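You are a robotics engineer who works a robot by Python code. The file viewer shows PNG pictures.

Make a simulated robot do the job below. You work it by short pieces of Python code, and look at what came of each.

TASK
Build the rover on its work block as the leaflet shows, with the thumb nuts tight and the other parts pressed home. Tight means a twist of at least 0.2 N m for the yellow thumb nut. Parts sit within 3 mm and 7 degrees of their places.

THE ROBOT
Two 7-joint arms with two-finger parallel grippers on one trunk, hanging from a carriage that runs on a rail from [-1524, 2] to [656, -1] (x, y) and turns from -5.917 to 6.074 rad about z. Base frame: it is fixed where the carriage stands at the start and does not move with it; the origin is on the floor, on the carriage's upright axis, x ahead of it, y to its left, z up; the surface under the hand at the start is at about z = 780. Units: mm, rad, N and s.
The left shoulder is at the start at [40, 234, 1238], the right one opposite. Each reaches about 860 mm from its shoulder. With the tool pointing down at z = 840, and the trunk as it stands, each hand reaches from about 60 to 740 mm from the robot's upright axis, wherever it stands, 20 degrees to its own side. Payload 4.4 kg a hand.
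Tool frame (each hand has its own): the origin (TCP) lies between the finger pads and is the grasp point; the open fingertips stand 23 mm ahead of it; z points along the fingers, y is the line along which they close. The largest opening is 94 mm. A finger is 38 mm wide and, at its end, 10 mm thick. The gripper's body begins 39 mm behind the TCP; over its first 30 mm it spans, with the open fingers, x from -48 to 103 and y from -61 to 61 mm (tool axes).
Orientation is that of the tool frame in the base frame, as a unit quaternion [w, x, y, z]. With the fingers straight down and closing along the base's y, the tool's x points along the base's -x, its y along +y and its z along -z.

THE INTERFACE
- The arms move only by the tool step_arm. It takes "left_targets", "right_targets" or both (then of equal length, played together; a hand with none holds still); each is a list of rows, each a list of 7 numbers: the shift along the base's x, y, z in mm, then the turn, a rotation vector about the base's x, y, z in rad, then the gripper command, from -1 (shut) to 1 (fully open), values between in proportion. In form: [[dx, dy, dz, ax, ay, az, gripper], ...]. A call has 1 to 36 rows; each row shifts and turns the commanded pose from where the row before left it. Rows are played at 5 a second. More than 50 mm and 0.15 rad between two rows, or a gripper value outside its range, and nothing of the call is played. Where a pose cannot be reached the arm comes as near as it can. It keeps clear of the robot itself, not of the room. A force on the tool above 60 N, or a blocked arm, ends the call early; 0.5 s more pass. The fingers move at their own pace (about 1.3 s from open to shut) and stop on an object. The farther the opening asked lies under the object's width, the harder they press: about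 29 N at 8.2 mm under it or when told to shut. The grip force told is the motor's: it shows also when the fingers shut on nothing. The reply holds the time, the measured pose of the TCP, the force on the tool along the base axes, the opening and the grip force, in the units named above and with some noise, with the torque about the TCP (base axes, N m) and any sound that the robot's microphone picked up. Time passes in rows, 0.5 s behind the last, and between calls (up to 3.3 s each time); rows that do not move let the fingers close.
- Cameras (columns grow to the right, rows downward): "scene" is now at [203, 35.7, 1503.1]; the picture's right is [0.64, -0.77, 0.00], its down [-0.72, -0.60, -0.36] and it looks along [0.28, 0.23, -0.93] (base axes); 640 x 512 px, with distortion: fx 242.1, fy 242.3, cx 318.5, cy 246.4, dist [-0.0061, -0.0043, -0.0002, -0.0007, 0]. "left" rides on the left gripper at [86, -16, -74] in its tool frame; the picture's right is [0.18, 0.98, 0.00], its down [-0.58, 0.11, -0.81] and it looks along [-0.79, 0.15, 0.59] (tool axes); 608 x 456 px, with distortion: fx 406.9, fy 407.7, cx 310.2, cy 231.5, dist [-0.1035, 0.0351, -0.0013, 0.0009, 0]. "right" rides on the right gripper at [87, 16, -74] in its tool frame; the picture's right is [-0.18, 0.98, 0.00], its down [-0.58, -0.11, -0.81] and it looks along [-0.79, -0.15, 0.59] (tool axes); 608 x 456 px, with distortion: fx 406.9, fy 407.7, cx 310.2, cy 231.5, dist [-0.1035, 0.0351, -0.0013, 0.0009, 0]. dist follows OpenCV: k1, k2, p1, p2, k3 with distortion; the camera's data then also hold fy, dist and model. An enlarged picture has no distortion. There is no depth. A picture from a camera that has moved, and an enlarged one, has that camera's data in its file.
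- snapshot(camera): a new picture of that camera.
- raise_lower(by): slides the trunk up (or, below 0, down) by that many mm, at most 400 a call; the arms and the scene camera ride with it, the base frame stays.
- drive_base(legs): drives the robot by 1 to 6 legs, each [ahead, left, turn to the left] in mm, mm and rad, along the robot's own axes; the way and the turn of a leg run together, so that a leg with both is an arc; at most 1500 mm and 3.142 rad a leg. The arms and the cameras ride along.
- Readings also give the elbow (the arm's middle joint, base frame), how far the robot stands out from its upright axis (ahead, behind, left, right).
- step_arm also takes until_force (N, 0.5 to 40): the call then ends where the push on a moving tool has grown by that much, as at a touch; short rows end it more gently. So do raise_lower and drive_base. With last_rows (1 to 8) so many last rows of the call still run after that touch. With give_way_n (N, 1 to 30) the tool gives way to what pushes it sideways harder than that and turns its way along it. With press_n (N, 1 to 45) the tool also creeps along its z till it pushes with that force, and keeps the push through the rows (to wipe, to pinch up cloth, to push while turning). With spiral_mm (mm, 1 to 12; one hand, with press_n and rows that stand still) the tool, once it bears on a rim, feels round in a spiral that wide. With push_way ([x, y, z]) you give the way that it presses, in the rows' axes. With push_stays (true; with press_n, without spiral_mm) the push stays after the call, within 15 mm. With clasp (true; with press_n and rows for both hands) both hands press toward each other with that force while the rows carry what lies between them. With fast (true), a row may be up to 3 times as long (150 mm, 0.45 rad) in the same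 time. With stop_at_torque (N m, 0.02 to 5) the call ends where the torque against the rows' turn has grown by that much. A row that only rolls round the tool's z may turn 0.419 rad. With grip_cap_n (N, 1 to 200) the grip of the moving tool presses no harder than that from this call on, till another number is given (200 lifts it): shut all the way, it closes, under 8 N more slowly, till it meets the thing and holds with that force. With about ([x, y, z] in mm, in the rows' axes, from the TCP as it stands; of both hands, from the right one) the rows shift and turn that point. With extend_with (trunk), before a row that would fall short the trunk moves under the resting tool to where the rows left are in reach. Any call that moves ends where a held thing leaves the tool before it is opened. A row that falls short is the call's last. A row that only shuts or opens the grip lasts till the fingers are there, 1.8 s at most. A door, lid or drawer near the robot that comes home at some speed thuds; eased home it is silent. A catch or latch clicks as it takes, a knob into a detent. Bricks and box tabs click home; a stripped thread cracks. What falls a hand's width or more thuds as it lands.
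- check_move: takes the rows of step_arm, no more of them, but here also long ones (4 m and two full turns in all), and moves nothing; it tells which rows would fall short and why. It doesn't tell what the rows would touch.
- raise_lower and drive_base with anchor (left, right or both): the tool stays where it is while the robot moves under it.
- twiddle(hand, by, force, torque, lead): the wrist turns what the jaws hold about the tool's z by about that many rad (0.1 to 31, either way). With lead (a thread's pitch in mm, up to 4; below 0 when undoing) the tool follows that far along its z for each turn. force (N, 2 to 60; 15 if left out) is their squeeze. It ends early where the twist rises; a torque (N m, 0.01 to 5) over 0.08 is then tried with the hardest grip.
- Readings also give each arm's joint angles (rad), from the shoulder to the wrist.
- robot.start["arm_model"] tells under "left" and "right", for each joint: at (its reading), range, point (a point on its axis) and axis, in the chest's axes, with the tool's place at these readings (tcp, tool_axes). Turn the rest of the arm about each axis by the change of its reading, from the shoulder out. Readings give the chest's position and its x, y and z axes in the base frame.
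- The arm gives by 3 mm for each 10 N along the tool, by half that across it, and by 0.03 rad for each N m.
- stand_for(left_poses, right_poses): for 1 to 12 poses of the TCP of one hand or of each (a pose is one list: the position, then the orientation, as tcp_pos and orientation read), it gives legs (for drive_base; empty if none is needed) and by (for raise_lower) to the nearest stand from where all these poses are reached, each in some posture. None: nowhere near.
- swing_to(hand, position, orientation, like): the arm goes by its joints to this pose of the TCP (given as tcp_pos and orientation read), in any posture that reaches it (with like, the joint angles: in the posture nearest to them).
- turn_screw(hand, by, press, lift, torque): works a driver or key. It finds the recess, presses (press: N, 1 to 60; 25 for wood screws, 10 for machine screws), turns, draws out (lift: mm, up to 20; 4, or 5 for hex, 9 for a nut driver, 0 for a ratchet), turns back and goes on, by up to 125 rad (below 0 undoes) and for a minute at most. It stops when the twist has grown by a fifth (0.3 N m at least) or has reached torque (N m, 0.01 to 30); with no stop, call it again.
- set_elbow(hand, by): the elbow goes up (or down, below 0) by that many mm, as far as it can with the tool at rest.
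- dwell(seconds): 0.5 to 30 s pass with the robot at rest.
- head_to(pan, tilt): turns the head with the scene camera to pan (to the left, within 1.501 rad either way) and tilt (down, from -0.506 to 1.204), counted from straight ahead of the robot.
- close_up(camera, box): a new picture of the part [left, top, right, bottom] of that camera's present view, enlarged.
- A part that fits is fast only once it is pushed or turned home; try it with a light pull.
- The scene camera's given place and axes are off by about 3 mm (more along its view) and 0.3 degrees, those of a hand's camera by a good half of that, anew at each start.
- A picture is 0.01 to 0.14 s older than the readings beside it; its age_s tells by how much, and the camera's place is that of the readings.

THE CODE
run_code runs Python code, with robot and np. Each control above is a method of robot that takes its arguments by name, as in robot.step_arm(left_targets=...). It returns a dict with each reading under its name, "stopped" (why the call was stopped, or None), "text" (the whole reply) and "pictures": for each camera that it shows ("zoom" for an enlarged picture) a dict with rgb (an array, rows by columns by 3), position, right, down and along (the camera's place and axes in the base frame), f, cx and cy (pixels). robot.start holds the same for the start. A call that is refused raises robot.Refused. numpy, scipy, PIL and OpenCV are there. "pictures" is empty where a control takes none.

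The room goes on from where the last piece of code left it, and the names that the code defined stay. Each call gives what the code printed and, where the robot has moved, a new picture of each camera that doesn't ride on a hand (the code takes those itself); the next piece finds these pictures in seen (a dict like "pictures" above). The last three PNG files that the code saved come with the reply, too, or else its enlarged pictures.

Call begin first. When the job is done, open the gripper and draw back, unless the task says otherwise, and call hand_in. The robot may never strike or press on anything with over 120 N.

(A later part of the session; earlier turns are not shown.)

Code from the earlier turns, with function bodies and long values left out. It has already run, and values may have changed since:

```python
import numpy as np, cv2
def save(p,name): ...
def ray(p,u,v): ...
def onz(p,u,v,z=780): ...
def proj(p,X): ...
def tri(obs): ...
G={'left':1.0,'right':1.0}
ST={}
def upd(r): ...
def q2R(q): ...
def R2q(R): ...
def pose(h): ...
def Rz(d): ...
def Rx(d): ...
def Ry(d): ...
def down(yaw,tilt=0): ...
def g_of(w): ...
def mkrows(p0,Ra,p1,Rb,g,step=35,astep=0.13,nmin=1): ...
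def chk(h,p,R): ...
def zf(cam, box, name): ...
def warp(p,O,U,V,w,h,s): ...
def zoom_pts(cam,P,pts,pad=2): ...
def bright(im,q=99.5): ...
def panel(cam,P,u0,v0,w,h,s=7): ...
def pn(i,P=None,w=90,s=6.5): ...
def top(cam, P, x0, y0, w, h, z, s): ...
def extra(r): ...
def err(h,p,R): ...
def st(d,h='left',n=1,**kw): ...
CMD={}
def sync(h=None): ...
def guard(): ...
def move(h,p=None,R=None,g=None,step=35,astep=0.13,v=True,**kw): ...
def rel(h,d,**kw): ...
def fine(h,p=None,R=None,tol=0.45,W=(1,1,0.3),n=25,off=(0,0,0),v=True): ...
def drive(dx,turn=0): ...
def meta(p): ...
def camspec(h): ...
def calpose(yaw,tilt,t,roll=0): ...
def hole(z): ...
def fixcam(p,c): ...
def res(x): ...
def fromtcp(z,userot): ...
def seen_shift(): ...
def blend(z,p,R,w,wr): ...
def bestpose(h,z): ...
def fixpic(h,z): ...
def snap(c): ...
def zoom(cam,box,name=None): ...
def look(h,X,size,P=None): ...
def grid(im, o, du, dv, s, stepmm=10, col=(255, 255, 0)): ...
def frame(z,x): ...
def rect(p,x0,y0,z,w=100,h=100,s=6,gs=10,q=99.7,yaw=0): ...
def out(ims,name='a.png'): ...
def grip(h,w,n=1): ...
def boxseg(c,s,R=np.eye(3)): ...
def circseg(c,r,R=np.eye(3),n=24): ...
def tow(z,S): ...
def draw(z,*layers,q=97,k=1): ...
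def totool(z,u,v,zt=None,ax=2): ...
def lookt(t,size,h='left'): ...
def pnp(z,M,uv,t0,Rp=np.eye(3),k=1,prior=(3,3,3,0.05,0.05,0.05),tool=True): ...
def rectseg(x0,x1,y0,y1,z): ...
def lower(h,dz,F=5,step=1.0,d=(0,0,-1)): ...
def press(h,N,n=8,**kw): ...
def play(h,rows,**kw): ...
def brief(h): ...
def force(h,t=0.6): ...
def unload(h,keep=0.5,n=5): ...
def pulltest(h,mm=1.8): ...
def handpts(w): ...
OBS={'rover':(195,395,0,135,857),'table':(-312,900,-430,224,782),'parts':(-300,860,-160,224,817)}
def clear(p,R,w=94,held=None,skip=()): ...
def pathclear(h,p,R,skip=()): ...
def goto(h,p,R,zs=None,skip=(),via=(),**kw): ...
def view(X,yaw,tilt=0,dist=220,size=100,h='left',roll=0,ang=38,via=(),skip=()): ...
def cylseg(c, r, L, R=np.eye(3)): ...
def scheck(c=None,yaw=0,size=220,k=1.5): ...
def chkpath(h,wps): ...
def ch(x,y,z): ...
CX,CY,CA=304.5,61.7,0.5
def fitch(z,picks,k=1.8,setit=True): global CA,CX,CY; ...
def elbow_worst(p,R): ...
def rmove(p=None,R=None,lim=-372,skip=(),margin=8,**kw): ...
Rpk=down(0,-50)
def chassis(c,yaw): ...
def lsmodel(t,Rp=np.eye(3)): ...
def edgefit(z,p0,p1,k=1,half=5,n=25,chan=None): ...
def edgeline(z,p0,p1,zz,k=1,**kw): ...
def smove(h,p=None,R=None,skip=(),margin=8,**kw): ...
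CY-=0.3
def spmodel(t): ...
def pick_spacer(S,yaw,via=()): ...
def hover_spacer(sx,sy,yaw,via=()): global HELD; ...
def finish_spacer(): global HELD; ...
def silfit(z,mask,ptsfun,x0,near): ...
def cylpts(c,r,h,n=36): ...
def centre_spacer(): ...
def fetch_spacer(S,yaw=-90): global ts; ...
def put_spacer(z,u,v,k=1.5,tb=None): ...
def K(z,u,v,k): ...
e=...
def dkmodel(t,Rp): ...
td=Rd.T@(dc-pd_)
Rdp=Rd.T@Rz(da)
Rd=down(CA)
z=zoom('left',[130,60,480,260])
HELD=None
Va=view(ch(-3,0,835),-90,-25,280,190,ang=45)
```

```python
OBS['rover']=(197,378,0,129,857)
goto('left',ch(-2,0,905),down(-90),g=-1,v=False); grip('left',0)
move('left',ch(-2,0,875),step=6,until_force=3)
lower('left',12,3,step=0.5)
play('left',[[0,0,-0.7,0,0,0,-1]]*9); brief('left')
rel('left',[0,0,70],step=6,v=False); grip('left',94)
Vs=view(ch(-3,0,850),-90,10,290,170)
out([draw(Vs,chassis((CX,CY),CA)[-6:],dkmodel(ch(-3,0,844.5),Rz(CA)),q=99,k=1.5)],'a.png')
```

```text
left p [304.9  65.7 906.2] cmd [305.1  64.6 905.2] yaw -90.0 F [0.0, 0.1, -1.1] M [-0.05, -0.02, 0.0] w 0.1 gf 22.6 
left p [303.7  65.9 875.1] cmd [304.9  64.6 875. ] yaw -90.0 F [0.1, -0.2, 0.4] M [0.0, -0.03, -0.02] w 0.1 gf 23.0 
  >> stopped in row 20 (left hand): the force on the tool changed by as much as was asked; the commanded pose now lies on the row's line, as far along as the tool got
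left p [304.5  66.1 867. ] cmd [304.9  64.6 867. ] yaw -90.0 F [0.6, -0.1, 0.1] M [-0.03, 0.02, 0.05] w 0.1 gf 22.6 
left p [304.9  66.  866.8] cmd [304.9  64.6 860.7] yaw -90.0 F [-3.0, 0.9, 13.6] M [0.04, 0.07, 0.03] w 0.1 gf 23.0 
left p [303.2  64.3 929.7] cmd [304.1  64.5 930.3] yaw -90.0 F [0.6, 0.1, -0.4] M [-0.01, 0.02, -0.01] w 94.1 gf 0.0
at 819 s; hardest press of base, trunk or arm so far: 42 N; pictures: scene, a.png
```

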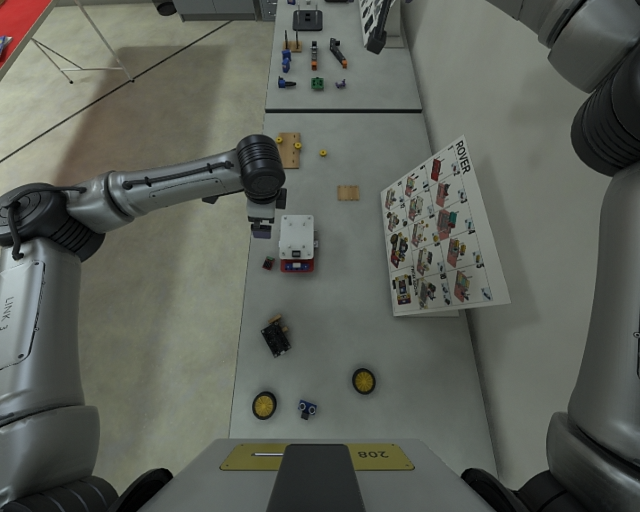

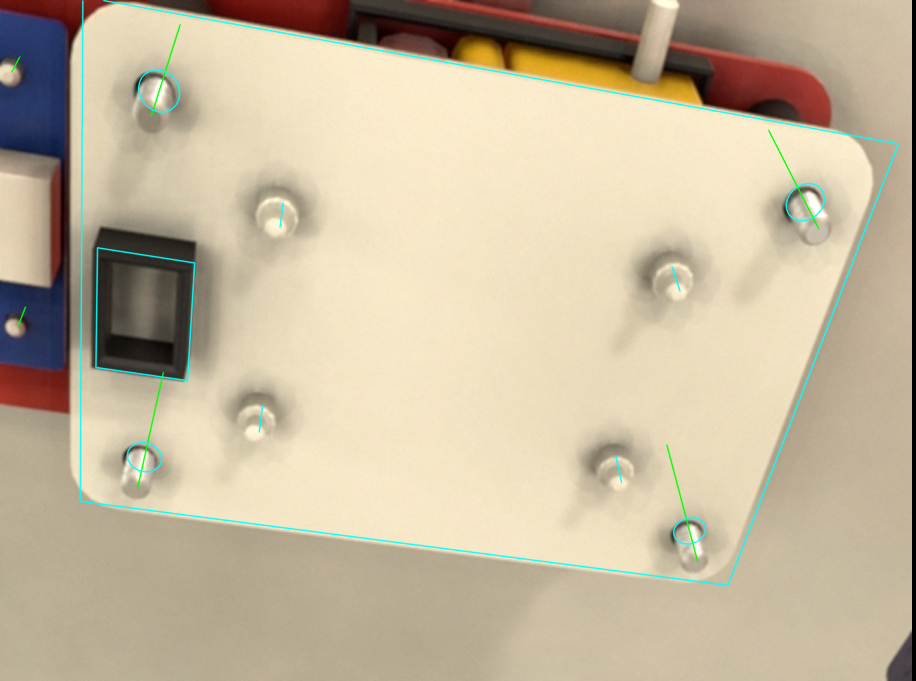

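```python
fitch(Vs,[((-62,37,856),(150,119)),((56,37,856),(816,233)),((-62,-37,856),(136,490)),((56,-37,856),(695,563))],k=1.5)
drive(100)
def nutpts(c,ang,h,r=13):
    a=np.radians(ang)+np.arange(12)*np.pi/6; P=np.stack([r*np.cos(a),r*np.sin(a),0*a],1)+c
    return np.vstack([P,P+[0,0,h]])
def nutseg(c,ang,h,r=13):
    P=nutpts(np.array(c,float),ang,h,r); return [(P[i+k],P[(i+1)%12+k]) for k in(0,12) for i in range(12)]
def ymask(z):
    hsv=cv2.cvtColor(np.ascontiguousarray(z['rgb']),cv2.COLOR_RGB2HSV)
    m=((hsv[...,0]>14)&(hsv[...,0]<32)&(hsv[...,1]>175)&(hsv[...,2]>35)).astype(np.uint8)
    return cv2.morphologyEx(m,cv2.MORPH_OPEN,np.ones((3,3)))
def fitnut(z,zb,h=None,x0=(0,0)):
    best=None; near=proj(z,z['tcp']+z['Rt']@np.array([x0[0],x0[1],zb-6]))[0]
    for a0 in(0,10,20):
        if h is None: x,e=silfit(z,ymask(z),lambda x:nutpts(np.array([x[0],x[1],zb-x[3]]),x[2]*5,x[3],x[4]),np.array([*x0,a0/5,11,13.]),near)
        else: x,e=silfit(z,ymask(z),lambda x:nutpts(np.array([x[0],x[1],zb-h]),x[2]*5,h),np.array([*x0,a0/5]),near)
        if best is None or e<best[1]: best=(x,e)
    x,e=best; x[2]=(x[2]*5)%30; return x,e
move('left',[*CMD['left']['p'][:2],945],g=g_of(52),v=False)
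goto('left',[477.3,198.7,840],down(-90),v=False)
move('left',[477.3,198.7,805],step=5,until_force=3)
z=lookt([0,0,19],55); x,e=fitnut(z,25.0); print(x,e)
out([draw(z,tow(z,nutseg([x[0],x[1],25-x[3]],x[2],x[3],x[4])))])
```

```text
dx,dy,dyaw,dz [-0.18 -0.75 -0.07 -0.13] rms 0.29
robot [-106.1, 0.4, 1246.1] [-108.3, -0.3, 0.001] [820.0, 94.0, 463.0, 366.0] None
Traceback (most recent call last):
  File "code111", line 21, in <module>
    goto('left',[477.3,198.7,840],down(-90),v=False)
    ~~~~^^^^^^^^^^^^^^^^^^^^^^^^^^^^^^^^^^^^^^^^^^^^
  File "code46", line 50, in goto
    return smove(h,p,R,skip=skip,**kw)
  File "code92", line 5, in smove
    if m[0]<margin: raise RuntimeError('clearance %s'%(m,))
                    ^^^^^^^^^^^^^^^^^^^^^^^^^^^^^^^^^^^^^^^
RuntimeError: clearance (np.float64(0.0), 'parts')
at 823 s; hardest press of base, trunk or arm so far: 42 N; pictures: scene
```

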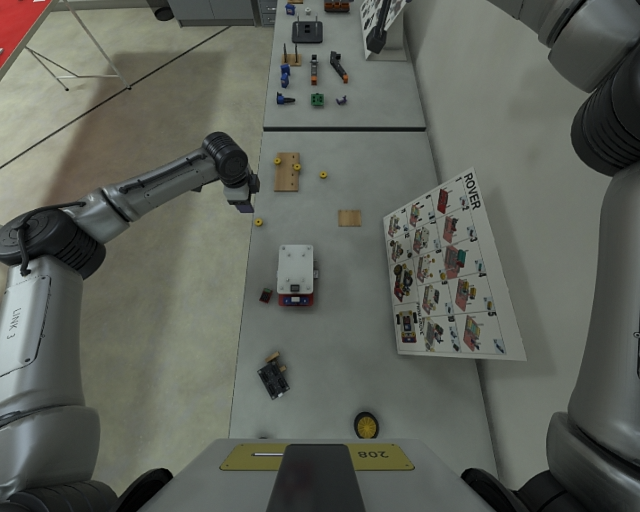

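```python
smove('left',[477.3,198.7,850],v=False)
move('left',[477.3,198.7,805],step=5,until_force=3)
z=lookt([0,0,19],55); x,e=fitnut(z,25.0); print(x,e)
out([draw(z,tow(z,nutseg([x[0],x[1],25-x[3]],x[2],x[3],x[4])))])
```

```text
left p [477.5 197.9 804.5] cmd [477.3 198.5 804.9] yaw -90.1 F [0.0, -0.4, 0.3] M [0.0, 0.03, 0.01] w 52.3 gf 0.1 
[-2.813  0.333 17.834  9.53  13.103] 0.8926370150414706
at 827 s; hardest press of base, trunk or arm so far: 42 N; pictures: scene, a.png
```

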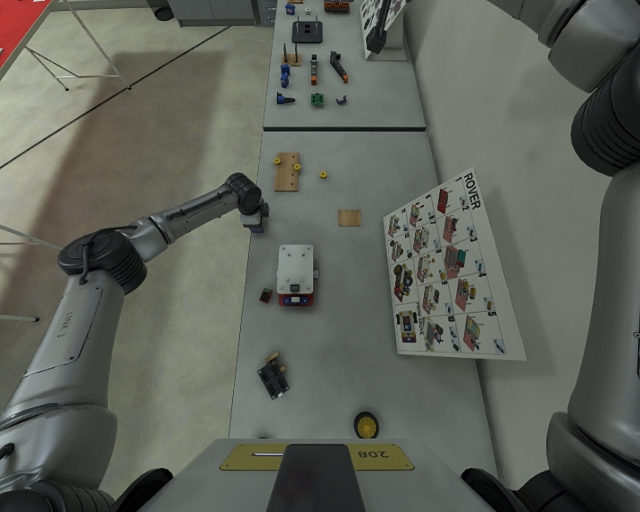

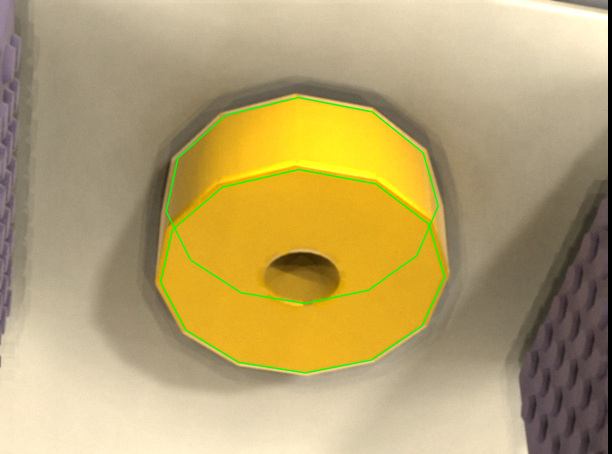

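```python
def fitnut2(z,zt,x0=(0,0)):
    # zt: tool z of the nut's top
    best=None; near=proj(z,z['tcp']+z['Rt']@np.array([x0[0],x0[1],zt+5]))[0]
    for a0 in(0,10,20):
        x,e=silfit(z,ymask(z),lambda x:nutpts(np.array([x[0],x[1],zt+0.1]),x[2]*5,9.6,12.95),np.array([*x0,a0/5]),near)
        if best is None or e<best[1]: best=(x,e)
    x,e=best; x[2]=(x[2]*5)%30; return x,e
x,e=fitnut2(z,12.7); print(x,e)
c=CMD['left']; move('left',c['p']+z['Rt']@np.array([x[0],x[1],0]),c['R']@Rz(x[2]-15),v=False)
z=lookt([0,0,19],55); x,e=fitnut2(z,12.7); print(x,e)
grip('left',0); rel('left',[0,0,10],step=3,v=False); rel('left',[0,0,120],v=False)
tn=np.array([x[0],0,12.7])
def hover_nut(sx,sy,yaw,gap=24,via=()):
    global HELD
    HELD=np.array([(x,y,25) for x in(-13,13) for y in(-13,13)])
    R=down(yaw); tb=tn+[0,0,12.2]
    goto('left',ch(sx,sy,905)-R@tb,R,via=via,v=False)
    move('left',ch(sx,sy,856+gap)-R@tb,R,step=6,until_force=3)
    z=lookt([4,0,30],60)
    return z,draw(z,circseg(ch(sx,sy,856),2)+[(ch(sx,sy,844),ch(sx,sy,856))],tow(z,nutseg(tn,15,10,13.25)+circseg(tn,3.35)),q=95,k=1.5)
z,im=hover_nut(56,37,-90); out([im])
```

```text
[-0.553 -0.141 17.677] 2.0119172336326567
[ 0.524 -0.342 15.546] 1.8636323686067926
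left p [476.7 197.4 804.9] cmd [477.1 197.8 804.9] yaw -92.6 F [0.4, -0.2, -0.3] M [0.01, -0.03, 0.01] w 24.0 gf 29.5 
left p [364.1  99.1 904.8] cmd [363.1 100.  904.9] yaw -90.1 F [0.0, 0.2, -0.3] M [0.02, -0.02, 0.05] w 24.0 gf 28.7
at 834 s; hardest press of base, trunk or arm so far: 42 N; pictures: scene, a.png
```

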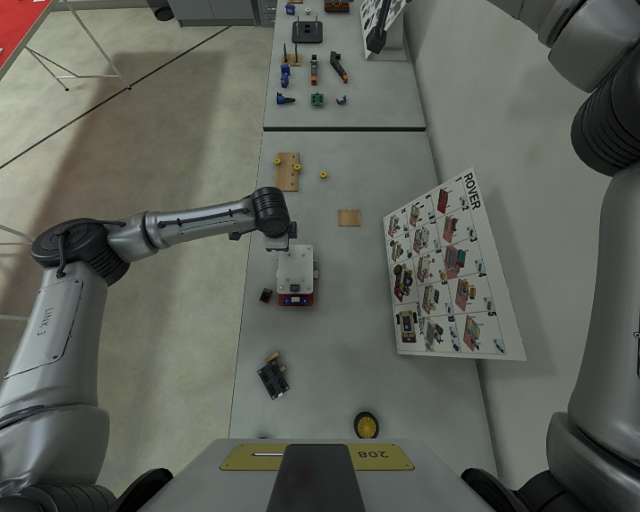

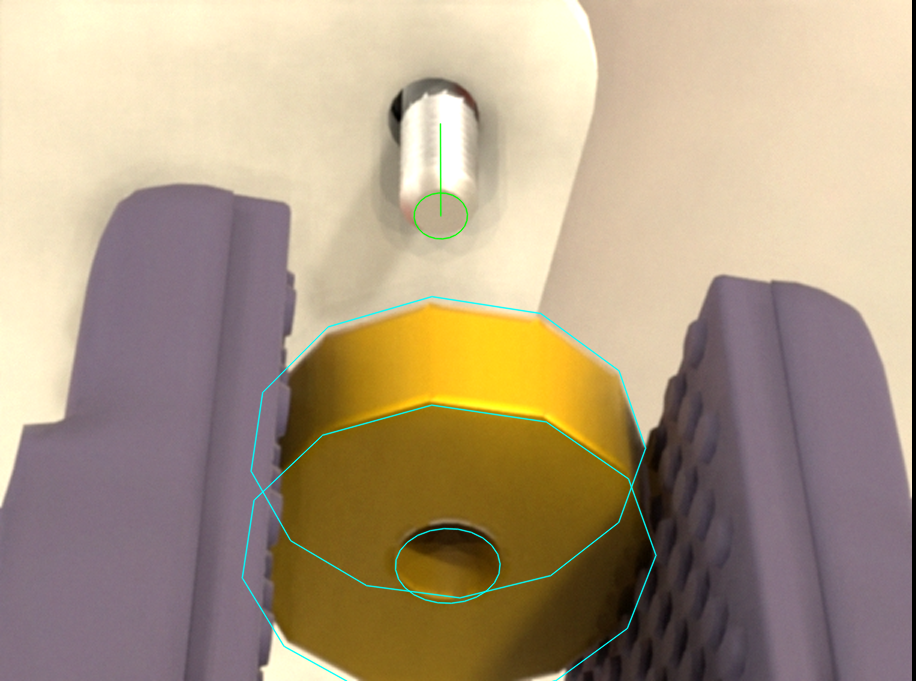

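```python
def nut_down(z,tip,hole,k=1.5):
    global tn
    X=onz(z,(tip[0]+.5)/k-.5,(tip[1]+.5)/k-.5,856); tn=totool(z,(hole[0]+.5)/k-.5,(hole[1]+.5)/k-.5,tn[2])
    d=X-(z['tcp']+z['Rt']@tn); print('hole in tool',tn,'offset',d)
    rel('left',[d[0],d[1],0],v=False); move('left',[*CMD['left']['p'][:2],856+tn[2]+17],step=5,v=False)
    lower('left',12,2.5,step=0.5); print('nut top at',pose('left')[0][2]-tn[2])
tn[2]=13.0
nut_down(z,(440,212),(447,560))
z=lookt([4,0,22],60); out([draw(z,q=95)])
```

```text
hole in tool [ 0.777 -0.065 13.   ] offset [ -0.462   0.478 -35.883]
  >> stopped in row 20 (left hand): the force on the tool changed by as much as was asked; the commanded pose now lies on the row's line, as far along as the tool got
left p [363.4 101.2 877.7] cmd [362.6 100.6 877.7] yaw -90.1 F [0.1, 0.3, -0.4] M [0.01, -0.02, -0.01] w 23.9 gf 28.8 
nut top at 864.7
at 840 s; hardest press of base, trunk or arm so far: 42 N; pictures: scene, a.png
```

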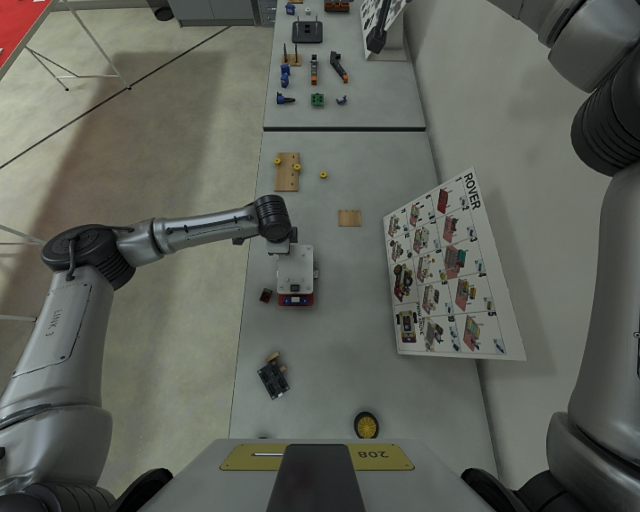

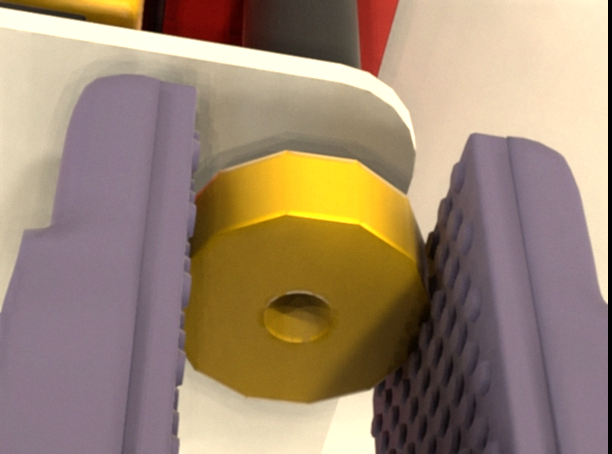

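```python
def turn_about(h,c,deg,dz=0,step=7,g=None,**kw):
    # turn about the vertical through point c (x,y)
    cm_=CMD[h]; p=cm_['p'].copy(); n=max(1,int(np.ceil(abs(deg)/step))); rows=[]; c3=np.array([c[0],c[1],p[2]])
    for i in range(n):
        q=c3+Rz(deg/n)@(p-c3); rows.append([q[0]-p[0],q[1]-p[1],dz/n,0,0,np.radians(deg/n),G[h] if g is None else g]); p=q
    return play(h,rows,**kw)
NC=(CMD['left']['p']+CMD['left']['R']@tn)[:2]
rel('left',[0,0,1.0],v=False); turn_about('left',NC,-25)
lower('left',8,2.5,step=0.5); print('nut top at',pose('left')[0][2]-tn[2])
```

```text
>> stopped in row 15 (left hand): the force on the tool changed by as much as was asked; the commanded pose now lies on the row's line, as far along as the tool got
left p [361.6 100.7 873. ] cmd [362.3 100.9 873. ] yaw -115.0 F [0.4, 0.6, -0.1] M [-0.01, 0.01, 0.03] w 23.9 gf 28.7 
nut top at 860.0
at 845 s; hardest press of base, trunk or arm so far: 42 N; pictures: scene
```

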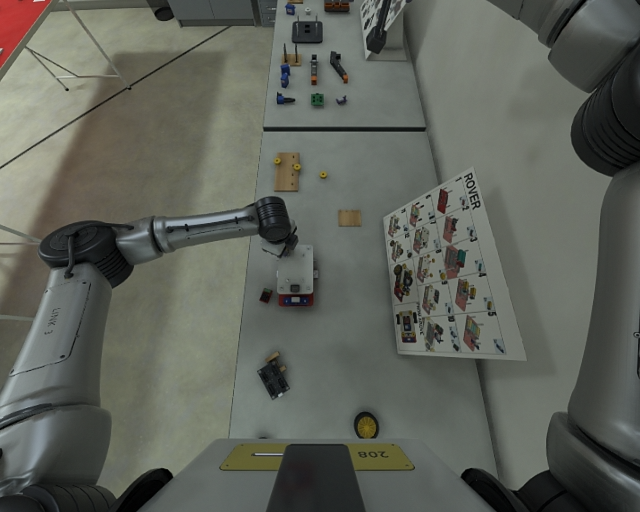

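```python
turn_about('left',NC,-25); brief('left')
lower('left',6,3,step=0.5); print('nut top at',pose('left')[0][2]-tn[2])
z=lookt([4,0,22],70); out([draw(z,q=95)])
```

```text
left p [361.3 101.  873. ] cmd [361.9 101.  873. ] yaw -140.1 F [0.2, 0.2, -0.4] M [0.04, -0.02, -0.01] w 23.9 gf 29.0 
  >> stopped in row 3 (left hand): the force on the tool changed by as much as was asked; the commanded pose now lies on the row's line, as far along as the tool got
left p [361.3 101.  873. ] cmd [361.9 101.  873. ] yaw -140.1 F [-0.5, 0.6, -0.8] M [-0.03, 0.01, -0.02] w 23.9 gf 28.9 
nut top at 860.0
at 847 s; hardest press of base, trunk or arm so far: 42 N; pictures: scene, a.png
```

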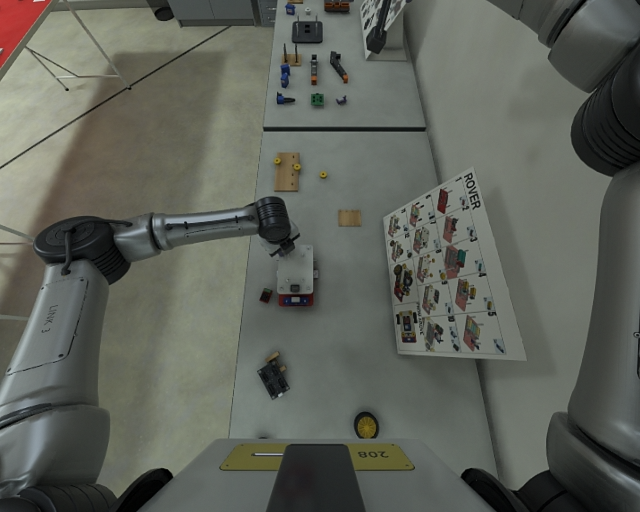

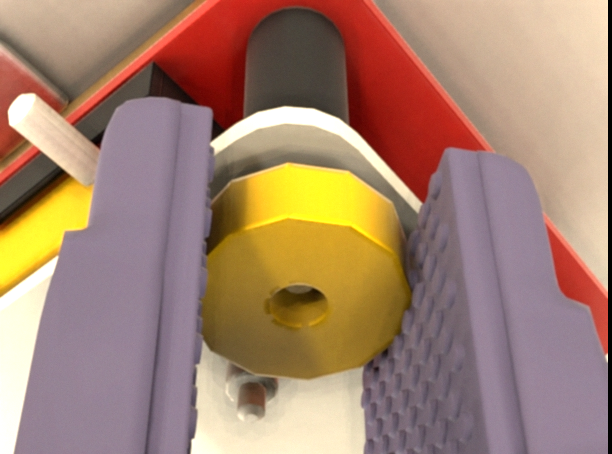

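```python
grip('left',31); HELD=None; rel('left',[0,0,30],step=10,v=False); smove('left',[400,170,935],down(-140),v=False)
Rs=down(CA,-25); sock=ch(-62,0,850)
# lowest fingertip corner (tool x=+19,z=23) 1.5 mm over the deck, 12 mm ahead of the socket's middle
ps=np.array([sock[0]-14,sock[1],845.5])-Rs@np.array([19,0,23.]); print(ps,Rs.T@(sock-ps))
wr=[([480,-40,1150],down(0,-35)),([300,30,1010],Rs),(ps-Rs[:,2]*70,Rs),(ps,Rs)]
for p,R in wr: print(elbow_worst(np.array(p),R))
chkpath('right',wr)
```

```text
left p [361.3 101.  873. ] cmd [361.9 101.  873. ] yaw -140.1 F [-0.7, -0.5, 1.3] M [0.01, 0.01, 0.02] w 30.8 gf 0.1 
[238.438  63.615 874.375] [ 4.41  -0.003 24.838]
(np.float64(-352.33592339937144), np.float64(493.4622599001586))
(np.float64(-291.11924817102897), np.float64(407.1255293194943))
(np.float64(-242.69314455317095), np.float64(396.19995433912925))
(np.float64(-259.58742870414653), np.float64(441.00270068472224))
every row is in reach
at 850 s; hardest press of base, trunk or arm so far: 42 N; pictures: scene
```

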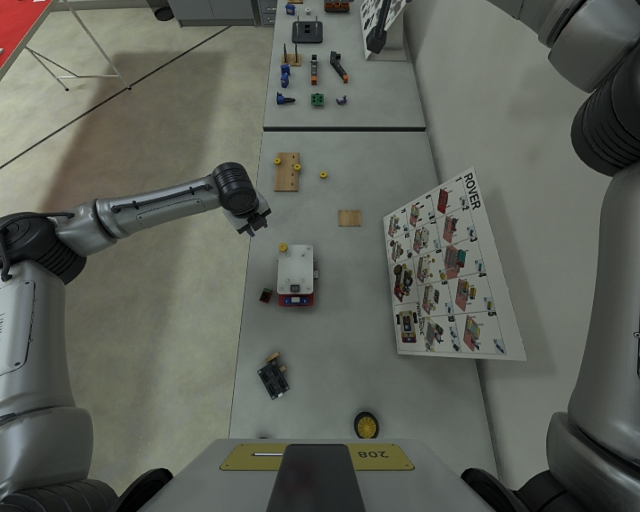

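```python
smove('left',[430,240,940],v=False)
ps=np.array([sock[0]-9,sock[1],845.5])-Rs@np.array([19,0,23.])
grip('right',36)
rmove(*wr[0],v=False); rmove(*wr[1],v=False); rmove(ps+[0,0,32],Rs,step=15,margin=4); print(ST['right_joint angles'],ST['stands out'])
def rsnap(box=None):
    z=snap('right') if box is None else zoom('right',box)
    z['tcp'],z['Rt']=CMD['right']['p'].copy(),CMD['right']['R'].copy(); return z
z=rsnap([110,0,510,300]); out([draw(z,dkmodel(ch(-3,0,844),Rz(CA)),q=95,k=1.4)])
```

```text
right p [ 684.5 -114.3 1290.5] cmd [ 684.8 -113.8 1290.8] yaw -0.3 F [-0.3, -0.7, 0.7] M [-0.03, 0.03, -0.02] w 36.4 gf 0.1 elb [280.4, -280.2, 1385.9]
right p [243.4  61.9 905.4] cmd [243.5  63.3 905.9] yaw 0.3 F [0.5, 0.2, -0.1] M [-0.01, 0.03, 0.0] w 36.4 gf 0.1 elb [302.1, -168.8, 1248.2]
[1.649, -0.113, -2.215, 2.033, 0.953, -1.244, 2.363] [616.0, 94.0, 548.0, 298.0]
at 862 s; hardest press of base, trunk or arm so far: 42 N; pictures: scene, a.png
```

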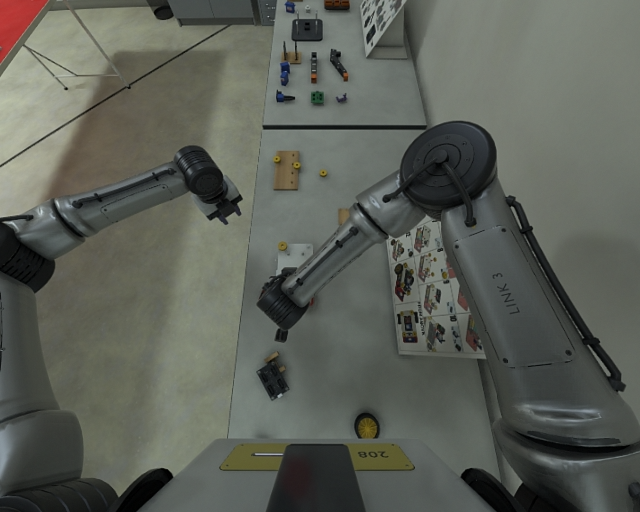

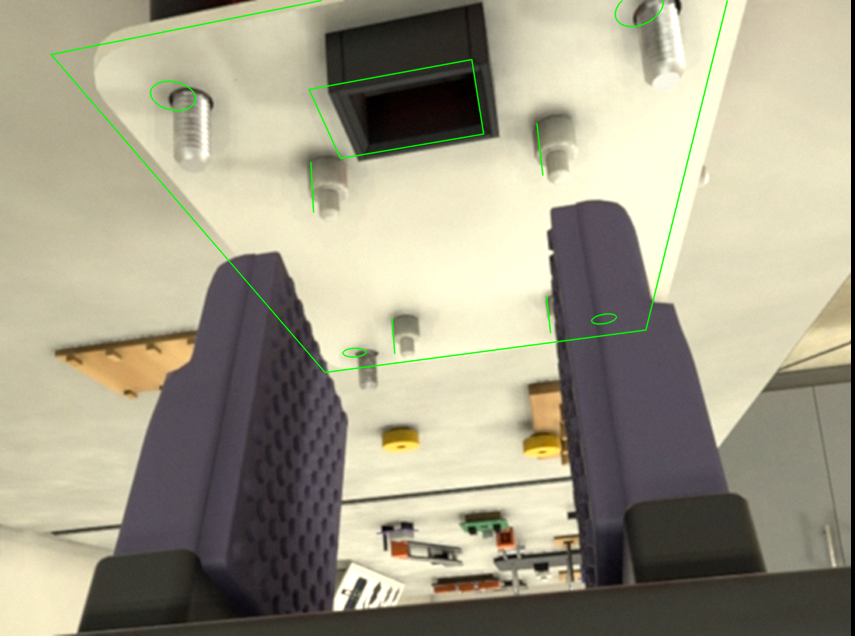

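```python
print((proj(z,[z['tcp']+z['Rt']@np.array([19,s*18.9,23]) for s in(-1,1)])+.5)*1.4-.5)
rel('right',[0.3,2.2,0],v=False)
lower('right',31,2.5,step=2.5)
z=rsnap([170,60,450,270]); a=draw(z,q=95)
grip('right',0); print(force('right'))
out([a])
```

```text
[[265.578 239.069]
 [535.356 196.052]]
right p [244.   64.8 875.2] cmd [243.8  65.3 875. ] yaw 0.3 F [0.3, -0.2, -0.1] M [-0.04, 0.03, 0.01] w 36.4 gf 0.1 elb [305.8, -172.2, 1205.3]
right p [244.1  64.8 875.2] cmd [243.8  65.3 875. ] yaw -0.1 F [0.6, -0.2, -0.3] M [-0.03, 0.0, -0.04] w 22.7 gf 29.3 elb [305.5, -174.1, 1202.3]
[0.8 0.1 0.3]
at 867 s; hardest press of base, trunk or arm so far: 42 N; pictures: scene, a.png
```

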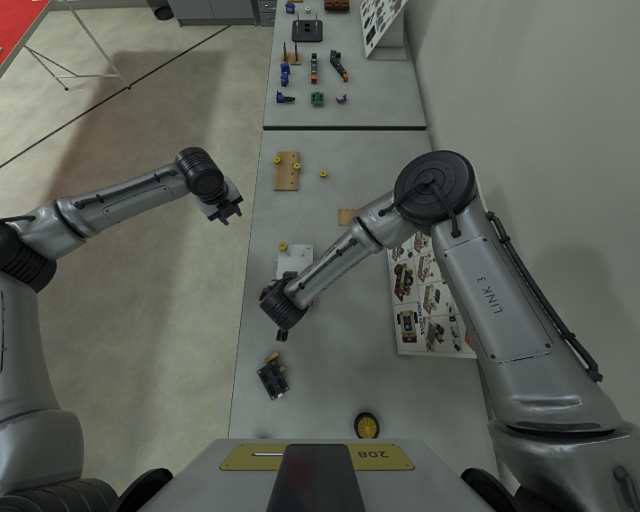

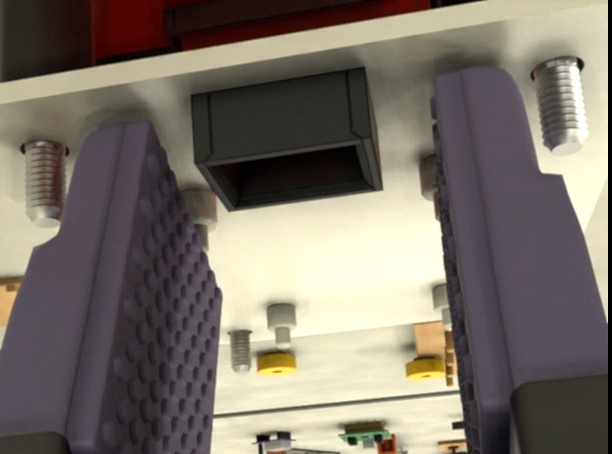

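```python
CY+=1.0
def nutpose(c,psi,off,ztip): 
    R=down(psi); return np.array([c[0],c[1],ztip+23])-R@np.array([off,0,0]),R
def nut_measure(ztop,off,show=True):
    zt=CMD['left']['p'][2]-ztop
    z=lookt([off,0,zt+4],55); x,e=fitnut2(z,zt,(off,0)); c=(CMD['left']['p']+CMD['left']['R']@np.array([x[0],x[1],zt]))[:2]
    print('nut in tool',x,e,'axis',c); return c,x,draw(z,tow(z,nutseg([x[0],x[1],zt],x[2],9.5,12.95)),q=95)
grip('left',34)
p,R=nutpose(NC,-143,-8,849.5)
smove('left',p+[0,0,55],R,v=False); move('left',p,step=4,until_force=2.5)
c,x,im=nut_measure(860,-8); out([im])
```

```text
left p [427.9 240.5 939.8] cmd [429.4 240.3 940.1] yaw -140.1 F [-0.2, 0.3, -0.3] M [-0.03, -0.01, -0.01] w 33.7 gf 0.0 
left p [368.9 106.4 873.1] cmd [368.9 106.3 872.6] yaw -142.8 F [0.6, 0.3, -0.1] M [0.02, 0.02, -0.01] w 33.7 gf 0.0 
nut in tool [-8.171 -0.508 13.446] 3.594974618279891 axis [362.115 101.749]
at 872 s; hardest press of base, trunk or arm so far: 42 N; pictures: scene, a.png
```

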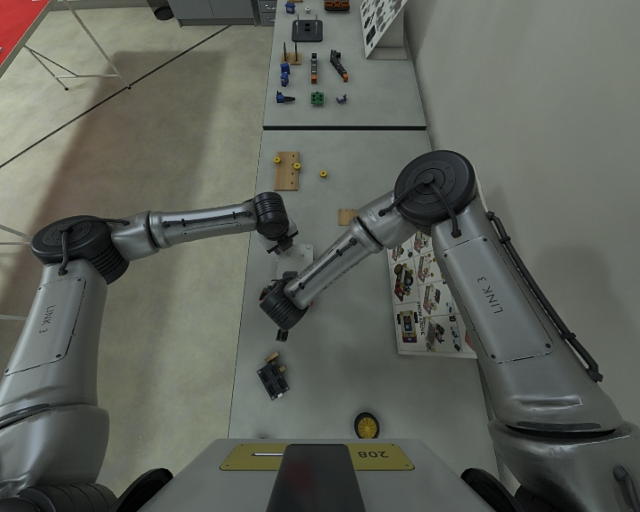

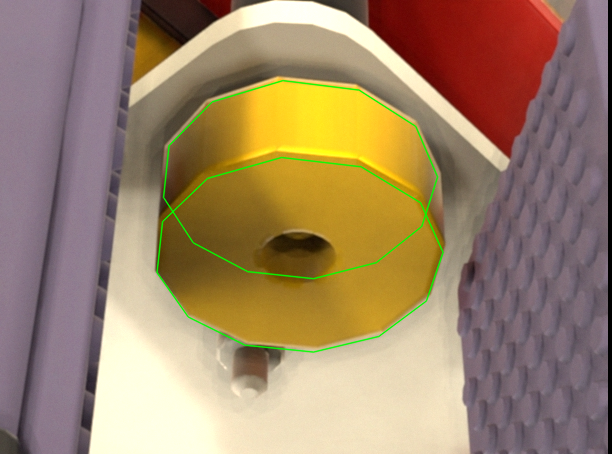

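```python
def mz(c,n=1):
    v=[]
    for i in range(n):
        if n>1: upd(robot.dwell(seconds=0.5))
        F=np.array(ST['left_wrist_force']); r=pose('left')[0][:2]-np.array(c)
        v.append(ST['left_moment'][2]+(r[0]*F[1]-r[1]*F[0])/1000)
    return float(np.mean(v))
def yawof(R): return np.degrees(np.arctan2(-R[0,1],R[1,1]))
def to_psi(c,psi,off,ztip):
    d=(psi-yawof(CMD['left']['R'])+180)%360-180
    if abs(d)>1: turn_about('left',c,d,step=8.4)
    p,R=nutpose(c,psi,off,ztip); move('left',p,R,v=False)
def strokes(c,psi0,deg,off,ztip,n,cap=10,tq=0.08,push=0.8):
    for i in range(n):
        to_psi(c,psi0,off,ztip)
        play('left',[[0,0,0,0,0,0,-1]],grip_cap_n=cap); w=ST['left_width']
        if push: play('left',[[0,0,-push,0,0,0,-1]])
        y0=yawof(CMD['left']['R'])
        r=turn_about('left',c,-deg,dz=-deg/360,step=6,stop_at_torque=tq); stp=r['stopped']
        print(i,'w',w,ST['left_width'],'turned %.0f'%((y0-yawof(pose('left')[1]))%360),'Mz %.2f'%mz(c),'F',ST['left_wrist_force'],'z',pose('left')[0][2],'Fr',ST['right_wrist_force'])
        play('left',[[0,0,0,0,0,0,g_of(31.5)]])
        if stp: return True
    return False
NC=np.array([362.3,101.9])
done=strokes(NC,-99,90,-8,849.5,4)
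to_psi(NC,-143,-8,849.5); c,x,im=nut_measure(859,-8); out([im])
```

```text
0 w 23.7 23.7 turned 90 Mz 0.03 F [-1.5, 1.3, 3.0] z 873.0 Fr [-0.1, 0.7, -0.4]
1 w 23.7 23.7 turned 90 Mz 0.06 F [1.3, -0.8, 2.1] z 873.5 Fr [-0.1, -0.1, -0.8]
2 w 23.7 23.7 turned 90 Mz 0.02 F [-0.2, 0.0, 3.2] z 873.1 Fr [-1.2, 0.1, 0.2]
3 w 23.6 23.6 turned 90 Mz 0.03 F [1.9, 0.1, 3.5] z 873.0 Fr [0.3, 0.2, 0.2]
nut in tool [-9.014  0.493 11.493] 5.987878475500027 axis [361.727 100.957]
at 909 s; hardest press of base, trunk or arm so far: 42 N; pictures: scene, a.png
```

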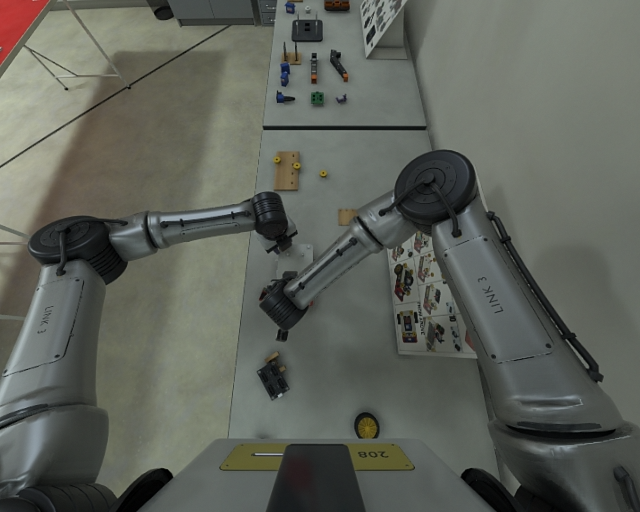

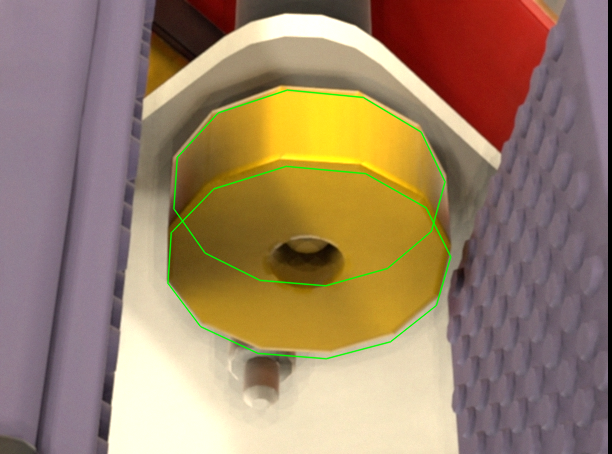

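```python
NC=np.array([362.4,101.5])
done=strokes(NC,-99,90,-8,849.3,16,push=0.3); print(done)
to_psi(NC,-143,-8,849.5); c,x,im=nut_measure(856,-8); out([im])
```

```text
0 w 23.9 23.9 turned 90 Mz 0.00 F [0.3, -0.9, 0.4] z 872.4 Fr [0.1, -0.1, 0.9]
1 w 23.7 23.7 turned 90 Mz 0.03 F [-0.5, 0.8, -0.1] z 872.8 Fr [0.4, 0.9, -0.8]
2 w 23.7 23.7 turned 90 Mz -0.07 F [-0.6, 0.6, -0.4] z 872.7 Fr [0.8, 1.0, 0.6]
3 w 23.6 23.6 turned 90 Mz 0.03 F [-0.6, 1.6, 0.3] z 871.7 Fr [-0.3, 0.0, -0.4]
4 w 23.7 23.7 turned 90 Mz 0.05 F [-1.1, 0.2, 0.7] z 871.4 Fr [-0.7, -0.5, -0.8]
5 w 23.7 23.7 turned 90 Mz 0.02 F [-1.5, 0.2, 4.2] z 871.7 Fr [0.2, -0.2, -0.3]
6 w 23.6 23.6 turned 90 Mz 0.03 F [0.2, -0.4, -0.2] z 873.1 Fr [-0.5, -0.2, -0.2]
7 w 23.6 23.6 turned 90 Mz 0.06 F [2.0, -0.8, 2.8] z 872.7 Fr [-1.5, 0.6, 0.0]
8 w 23.5 23.5 turned 90 Mz -0.02 F [0.3, 0.1, 0.1] z 872.9 Fr [-0.5, -0.2, 0.8]
9 w 23.8 23.8 turned 90 Mz 0.03 F [-0.6, -0.2, -0.3] z 873.0 Fr [0.7, -0.2, -0.2]
  >> stopped in row 15 (left hand): the torque grew by the amount asked; the commanded pose is now the measured one
10 w 23.6 23.6 turned 90 Mz 0.02 F [-0.5, 0.4, 0.6] z 874.0 Fr [-0.6, 1.2, -0.3]
True
nut in tool [-10.358   0.935  10.832] 2.1628409515954905 axis [361.389  99.339]
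at 1007 s; hardest press of base, trunk or arm so far: 42 N; pictures: scene, a.png
```

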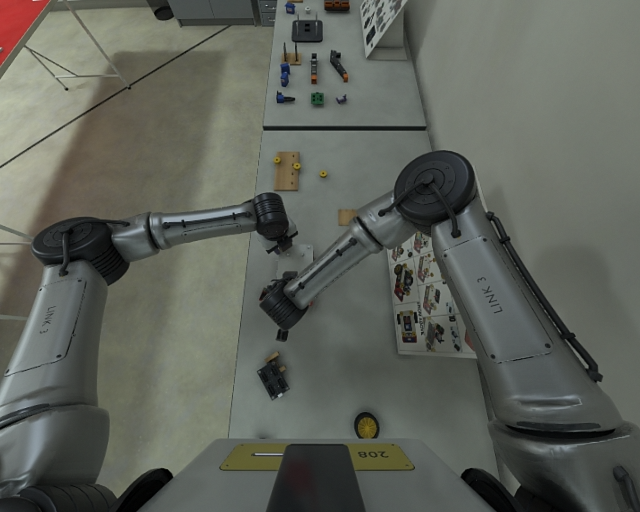

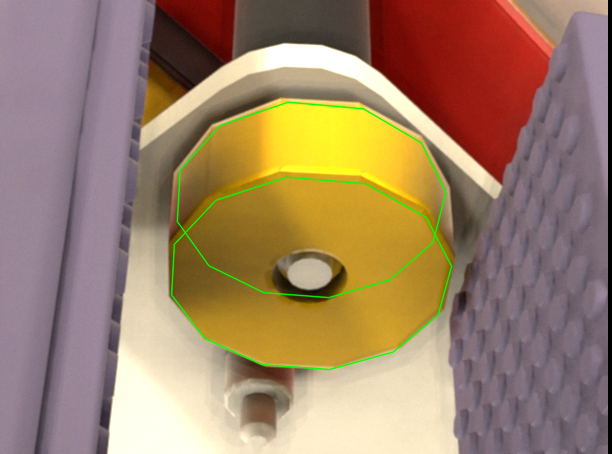

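```python
def tighten(c,psi0,off,ztip,maxdeg,goal=0.29,stp=3):
    to_psi(c,psi0,off,ztip); m0=mz(c,4)
    play('left',[[0,0,0,0,0,0,-1]],grip_cap_n=200); tot=0; log=[]; m=0
    while tot<maxdeg:
        d=stp if m<0.08 else (2 if m<0.2 else 1)
        turn_about('left',c,-d,step=1.5); tot+=d; m=mz(c)
        if m>0.12: m=mz(c,3)
        log.append((tot,round(m,2)))
        if m>goal: break
    mf=mz(c,6); print('zero %.3f'%m0,log,'held %.3f'%mf,'F',ST['left_wrist_force'],'Fr',ST['right_wrist_force'],'Mr',ST['right_moment'],'w',ST['left_width'])
    play('left',[[0,0,0,0,0,0,g_of(31.5)]]); return mf
NC=np.array([361.9,100.5])
m=tighten(NC,-109,-8,850.3,66)
```

```text
zero -0.001 [(3, 0.08), (6, 0.07), (9, 0.07), (12, 0.07), (15, 0.08), (18, 0.07), (21, 0.04), (24, 0.05), (27, 0.05), (30, 0.08), (33, 0.06), (36, 0.05), (39, 0.07), (42, 0.06), (45, 0.06), (48, 0.11), (50, 0.06), (53, 0.09), (55, 0.03), (58, 0.07), (61, 0.07), (64, 0.09), (66, 0.11)] held 0.040 F [0.4, 0.3, 0.3] Fr [0.0, -1.0, 0.5] Mr [-0.02, 0.03, -0.1] w 24.2
at 1034 s; hardest press of base, trunk or arm so far: 42 N; pictures: scene
```

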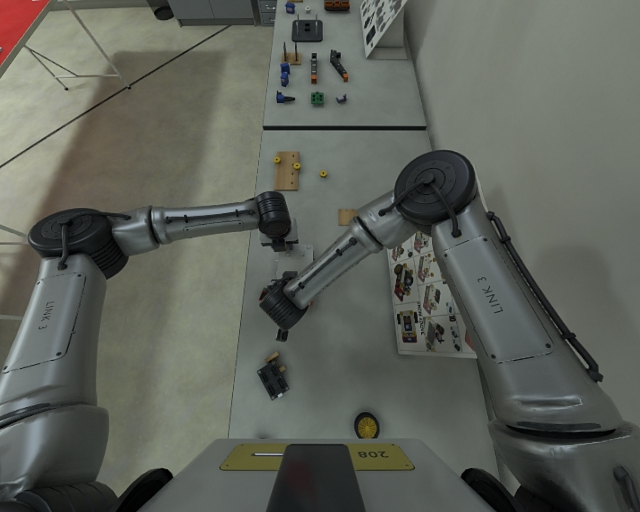

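```python
for k in range(4):
    m=tighten(NC,-115,-8,850.3,60,stp=5)
    if m>0.24: break
to_psi(NC,-143,-8,850.3); c,x,im=nut_measure(855.5,-8); out([im])
```

```text
zero -0.010 [(5, 0.06), (10, 0.11), (12, 0.1), (14, 0.07), (19, 0.11), (21, 0.1), (23, 0.09), (25, 0.11), (27, 0.11), (29, 0.08), (31, 0.1), (33, 0.11), (35, 0.05), (40, 0.03), (45, 0.09), (47, 0.08), (49, 0.06), (54, 0.11), (56, 0.05), (61, 0.07)] held 0.058 F [3.9, 0.6, 0.6] Fr [-1.8, -0.1, -0.5] Mr [-0.09, 0.09, 0.01] w 23.3
zero -0.011 [(5, 0.05), (10, 0.05), (15, 0.04), (20, 0.05), (25, 0.04), (30, 0.07), (35, 0.05), (40, 0.07), (45, 0.07), (50, 0.09), (52, 0.08), (57, 0.09), (59, 0.05), (64, 0.1)] held 0.087 F [0.8, -0.3, 0.6] Fr [-1.5, 0.7, -0.3] Mr [-0.02, 0.03, -0.04] w 24.6
zero 0.028 [(5, 0.06), (10, 0.09), (12, 0.08), (17, 0.08), (19, 0.04), (24, 0.07), (29, 0.34)] held 0.341 F [3.0, -2.1, 0.0] Fr [-2.0, 0.9, 0.2] Mr [-0.07, 0.05, -0.1] w 24.7
nut in tool [-6.763  0.951  8.778] 2.580792175130398 axis [363.328 100.516]
at 1138 s; hardest press of base, trunk or arm so far: 42 N; pictures: scene, a.png
```

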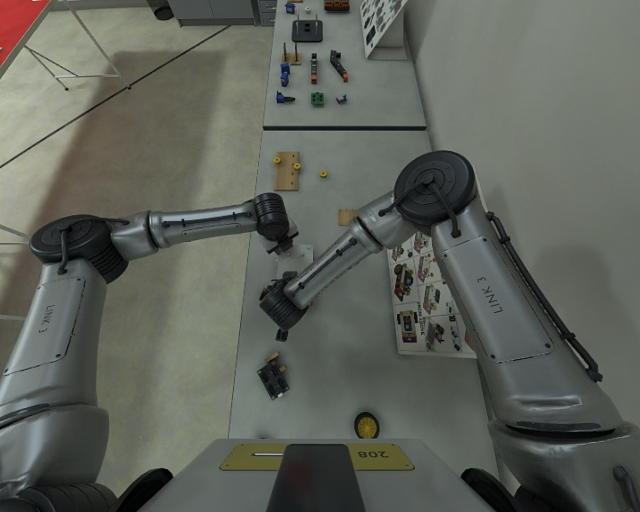

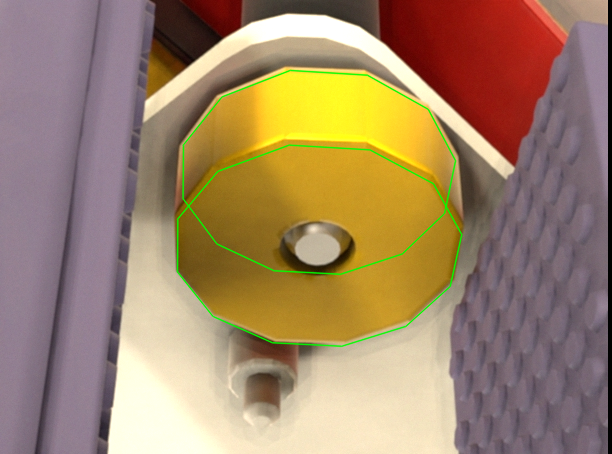

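```python
NC=np.array([362.6,100.6])
m=tighten(NC,-166.8,-8,850.3,12,goal=0.27,stp=1)
to_psi(NC,-143,-8,850.3); c,x,im=nut_measure(855.5,-8)
rel('left',[0,0,30],step=10,v=False); smove('left',[440,170,950],down(-120),g=g_of(60),v=False)
zs_=look('scene',[690,75,795],200); out([draw(zs_,q=99)])
```

```text
zero -0.000 [(1, 0.05), (2, 0.04), (3, 0.03), (4, 0.09), (6, 0.23), (7, 0.29)] held 0.276 F [1.0, -1.5, -0.4] Fr [-0.6, 0.7, 0.8] Mr [-0.04, 0.05, -0.12] w 23.0
nut in tool [-8.12   1.023  7.563] 2.4997828382841134 axis [363.082  99.7  ]
at 1157 s; hardest press of base, trunk or arm so far: 42 N; pictures: scene, a.png
```

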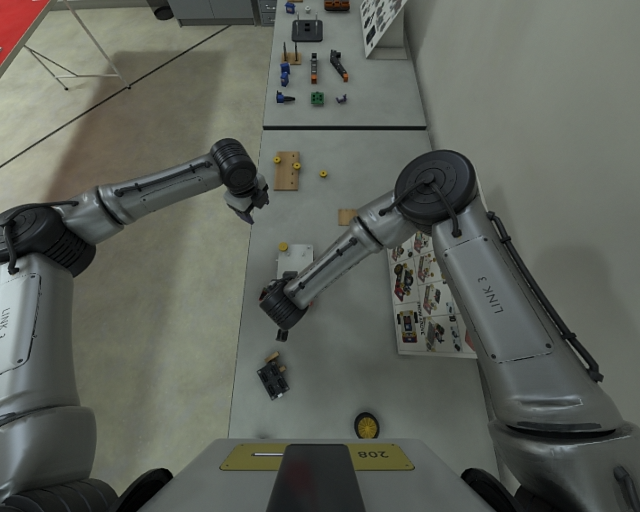

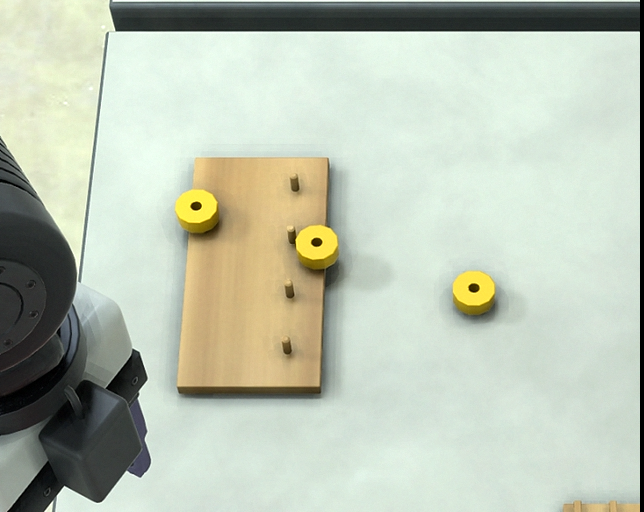

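```python
def park_right():
    c=ST['chest position'][0]+106
    rmove([300+c,30,1010],v=False); rmove([480+c,-40,1150],down(0,-35),v=False); rmove([684+c,-110,1290],Rpk)
grip('right',32); rel('right',[0,0,50],step=10,v=False)
park_right()
drive(270)
Na=view([700,112,797],-150,10,230,130); Nb=view([700,112,797],-75,0,230,130); Nc=view([670,-17,792],-120,10,200,60)
out([draw(Na),draw(Nb)],'a.png'); print(onz(Nc,*hole(Nc)[1],792))
```

```text
right p [243.9  65.  875.1] cmd [243.8  65.3 875. ] yaw -0.1 F [-0.5, -0.2, 0.0] M [0.01, 0.03, -0.02] w 31.7 gf 0.1 elb [306.5, -174.6, 1204.5]
right p [ 684.2 -110.2 1288.5] cmd [ 684.8 -110.1 1289.8] yaw -0.1 F [-0.4, 0.3, 0.9] M [-0.03, -0.03, 0.03] w 31.7 gf 0.0 elb [289.1, -287.2, 1360.4]
robot [165.6, 0.8, 1247.5] [166.0, -0.1, -0.003] [821.0, 94.0, 497.0, 366.0] None
[668.002 -18.606 792.   ]
at 1176 s; hardest press of base, trunk or arm so far: 42 N; pictures: scene, a.png
```

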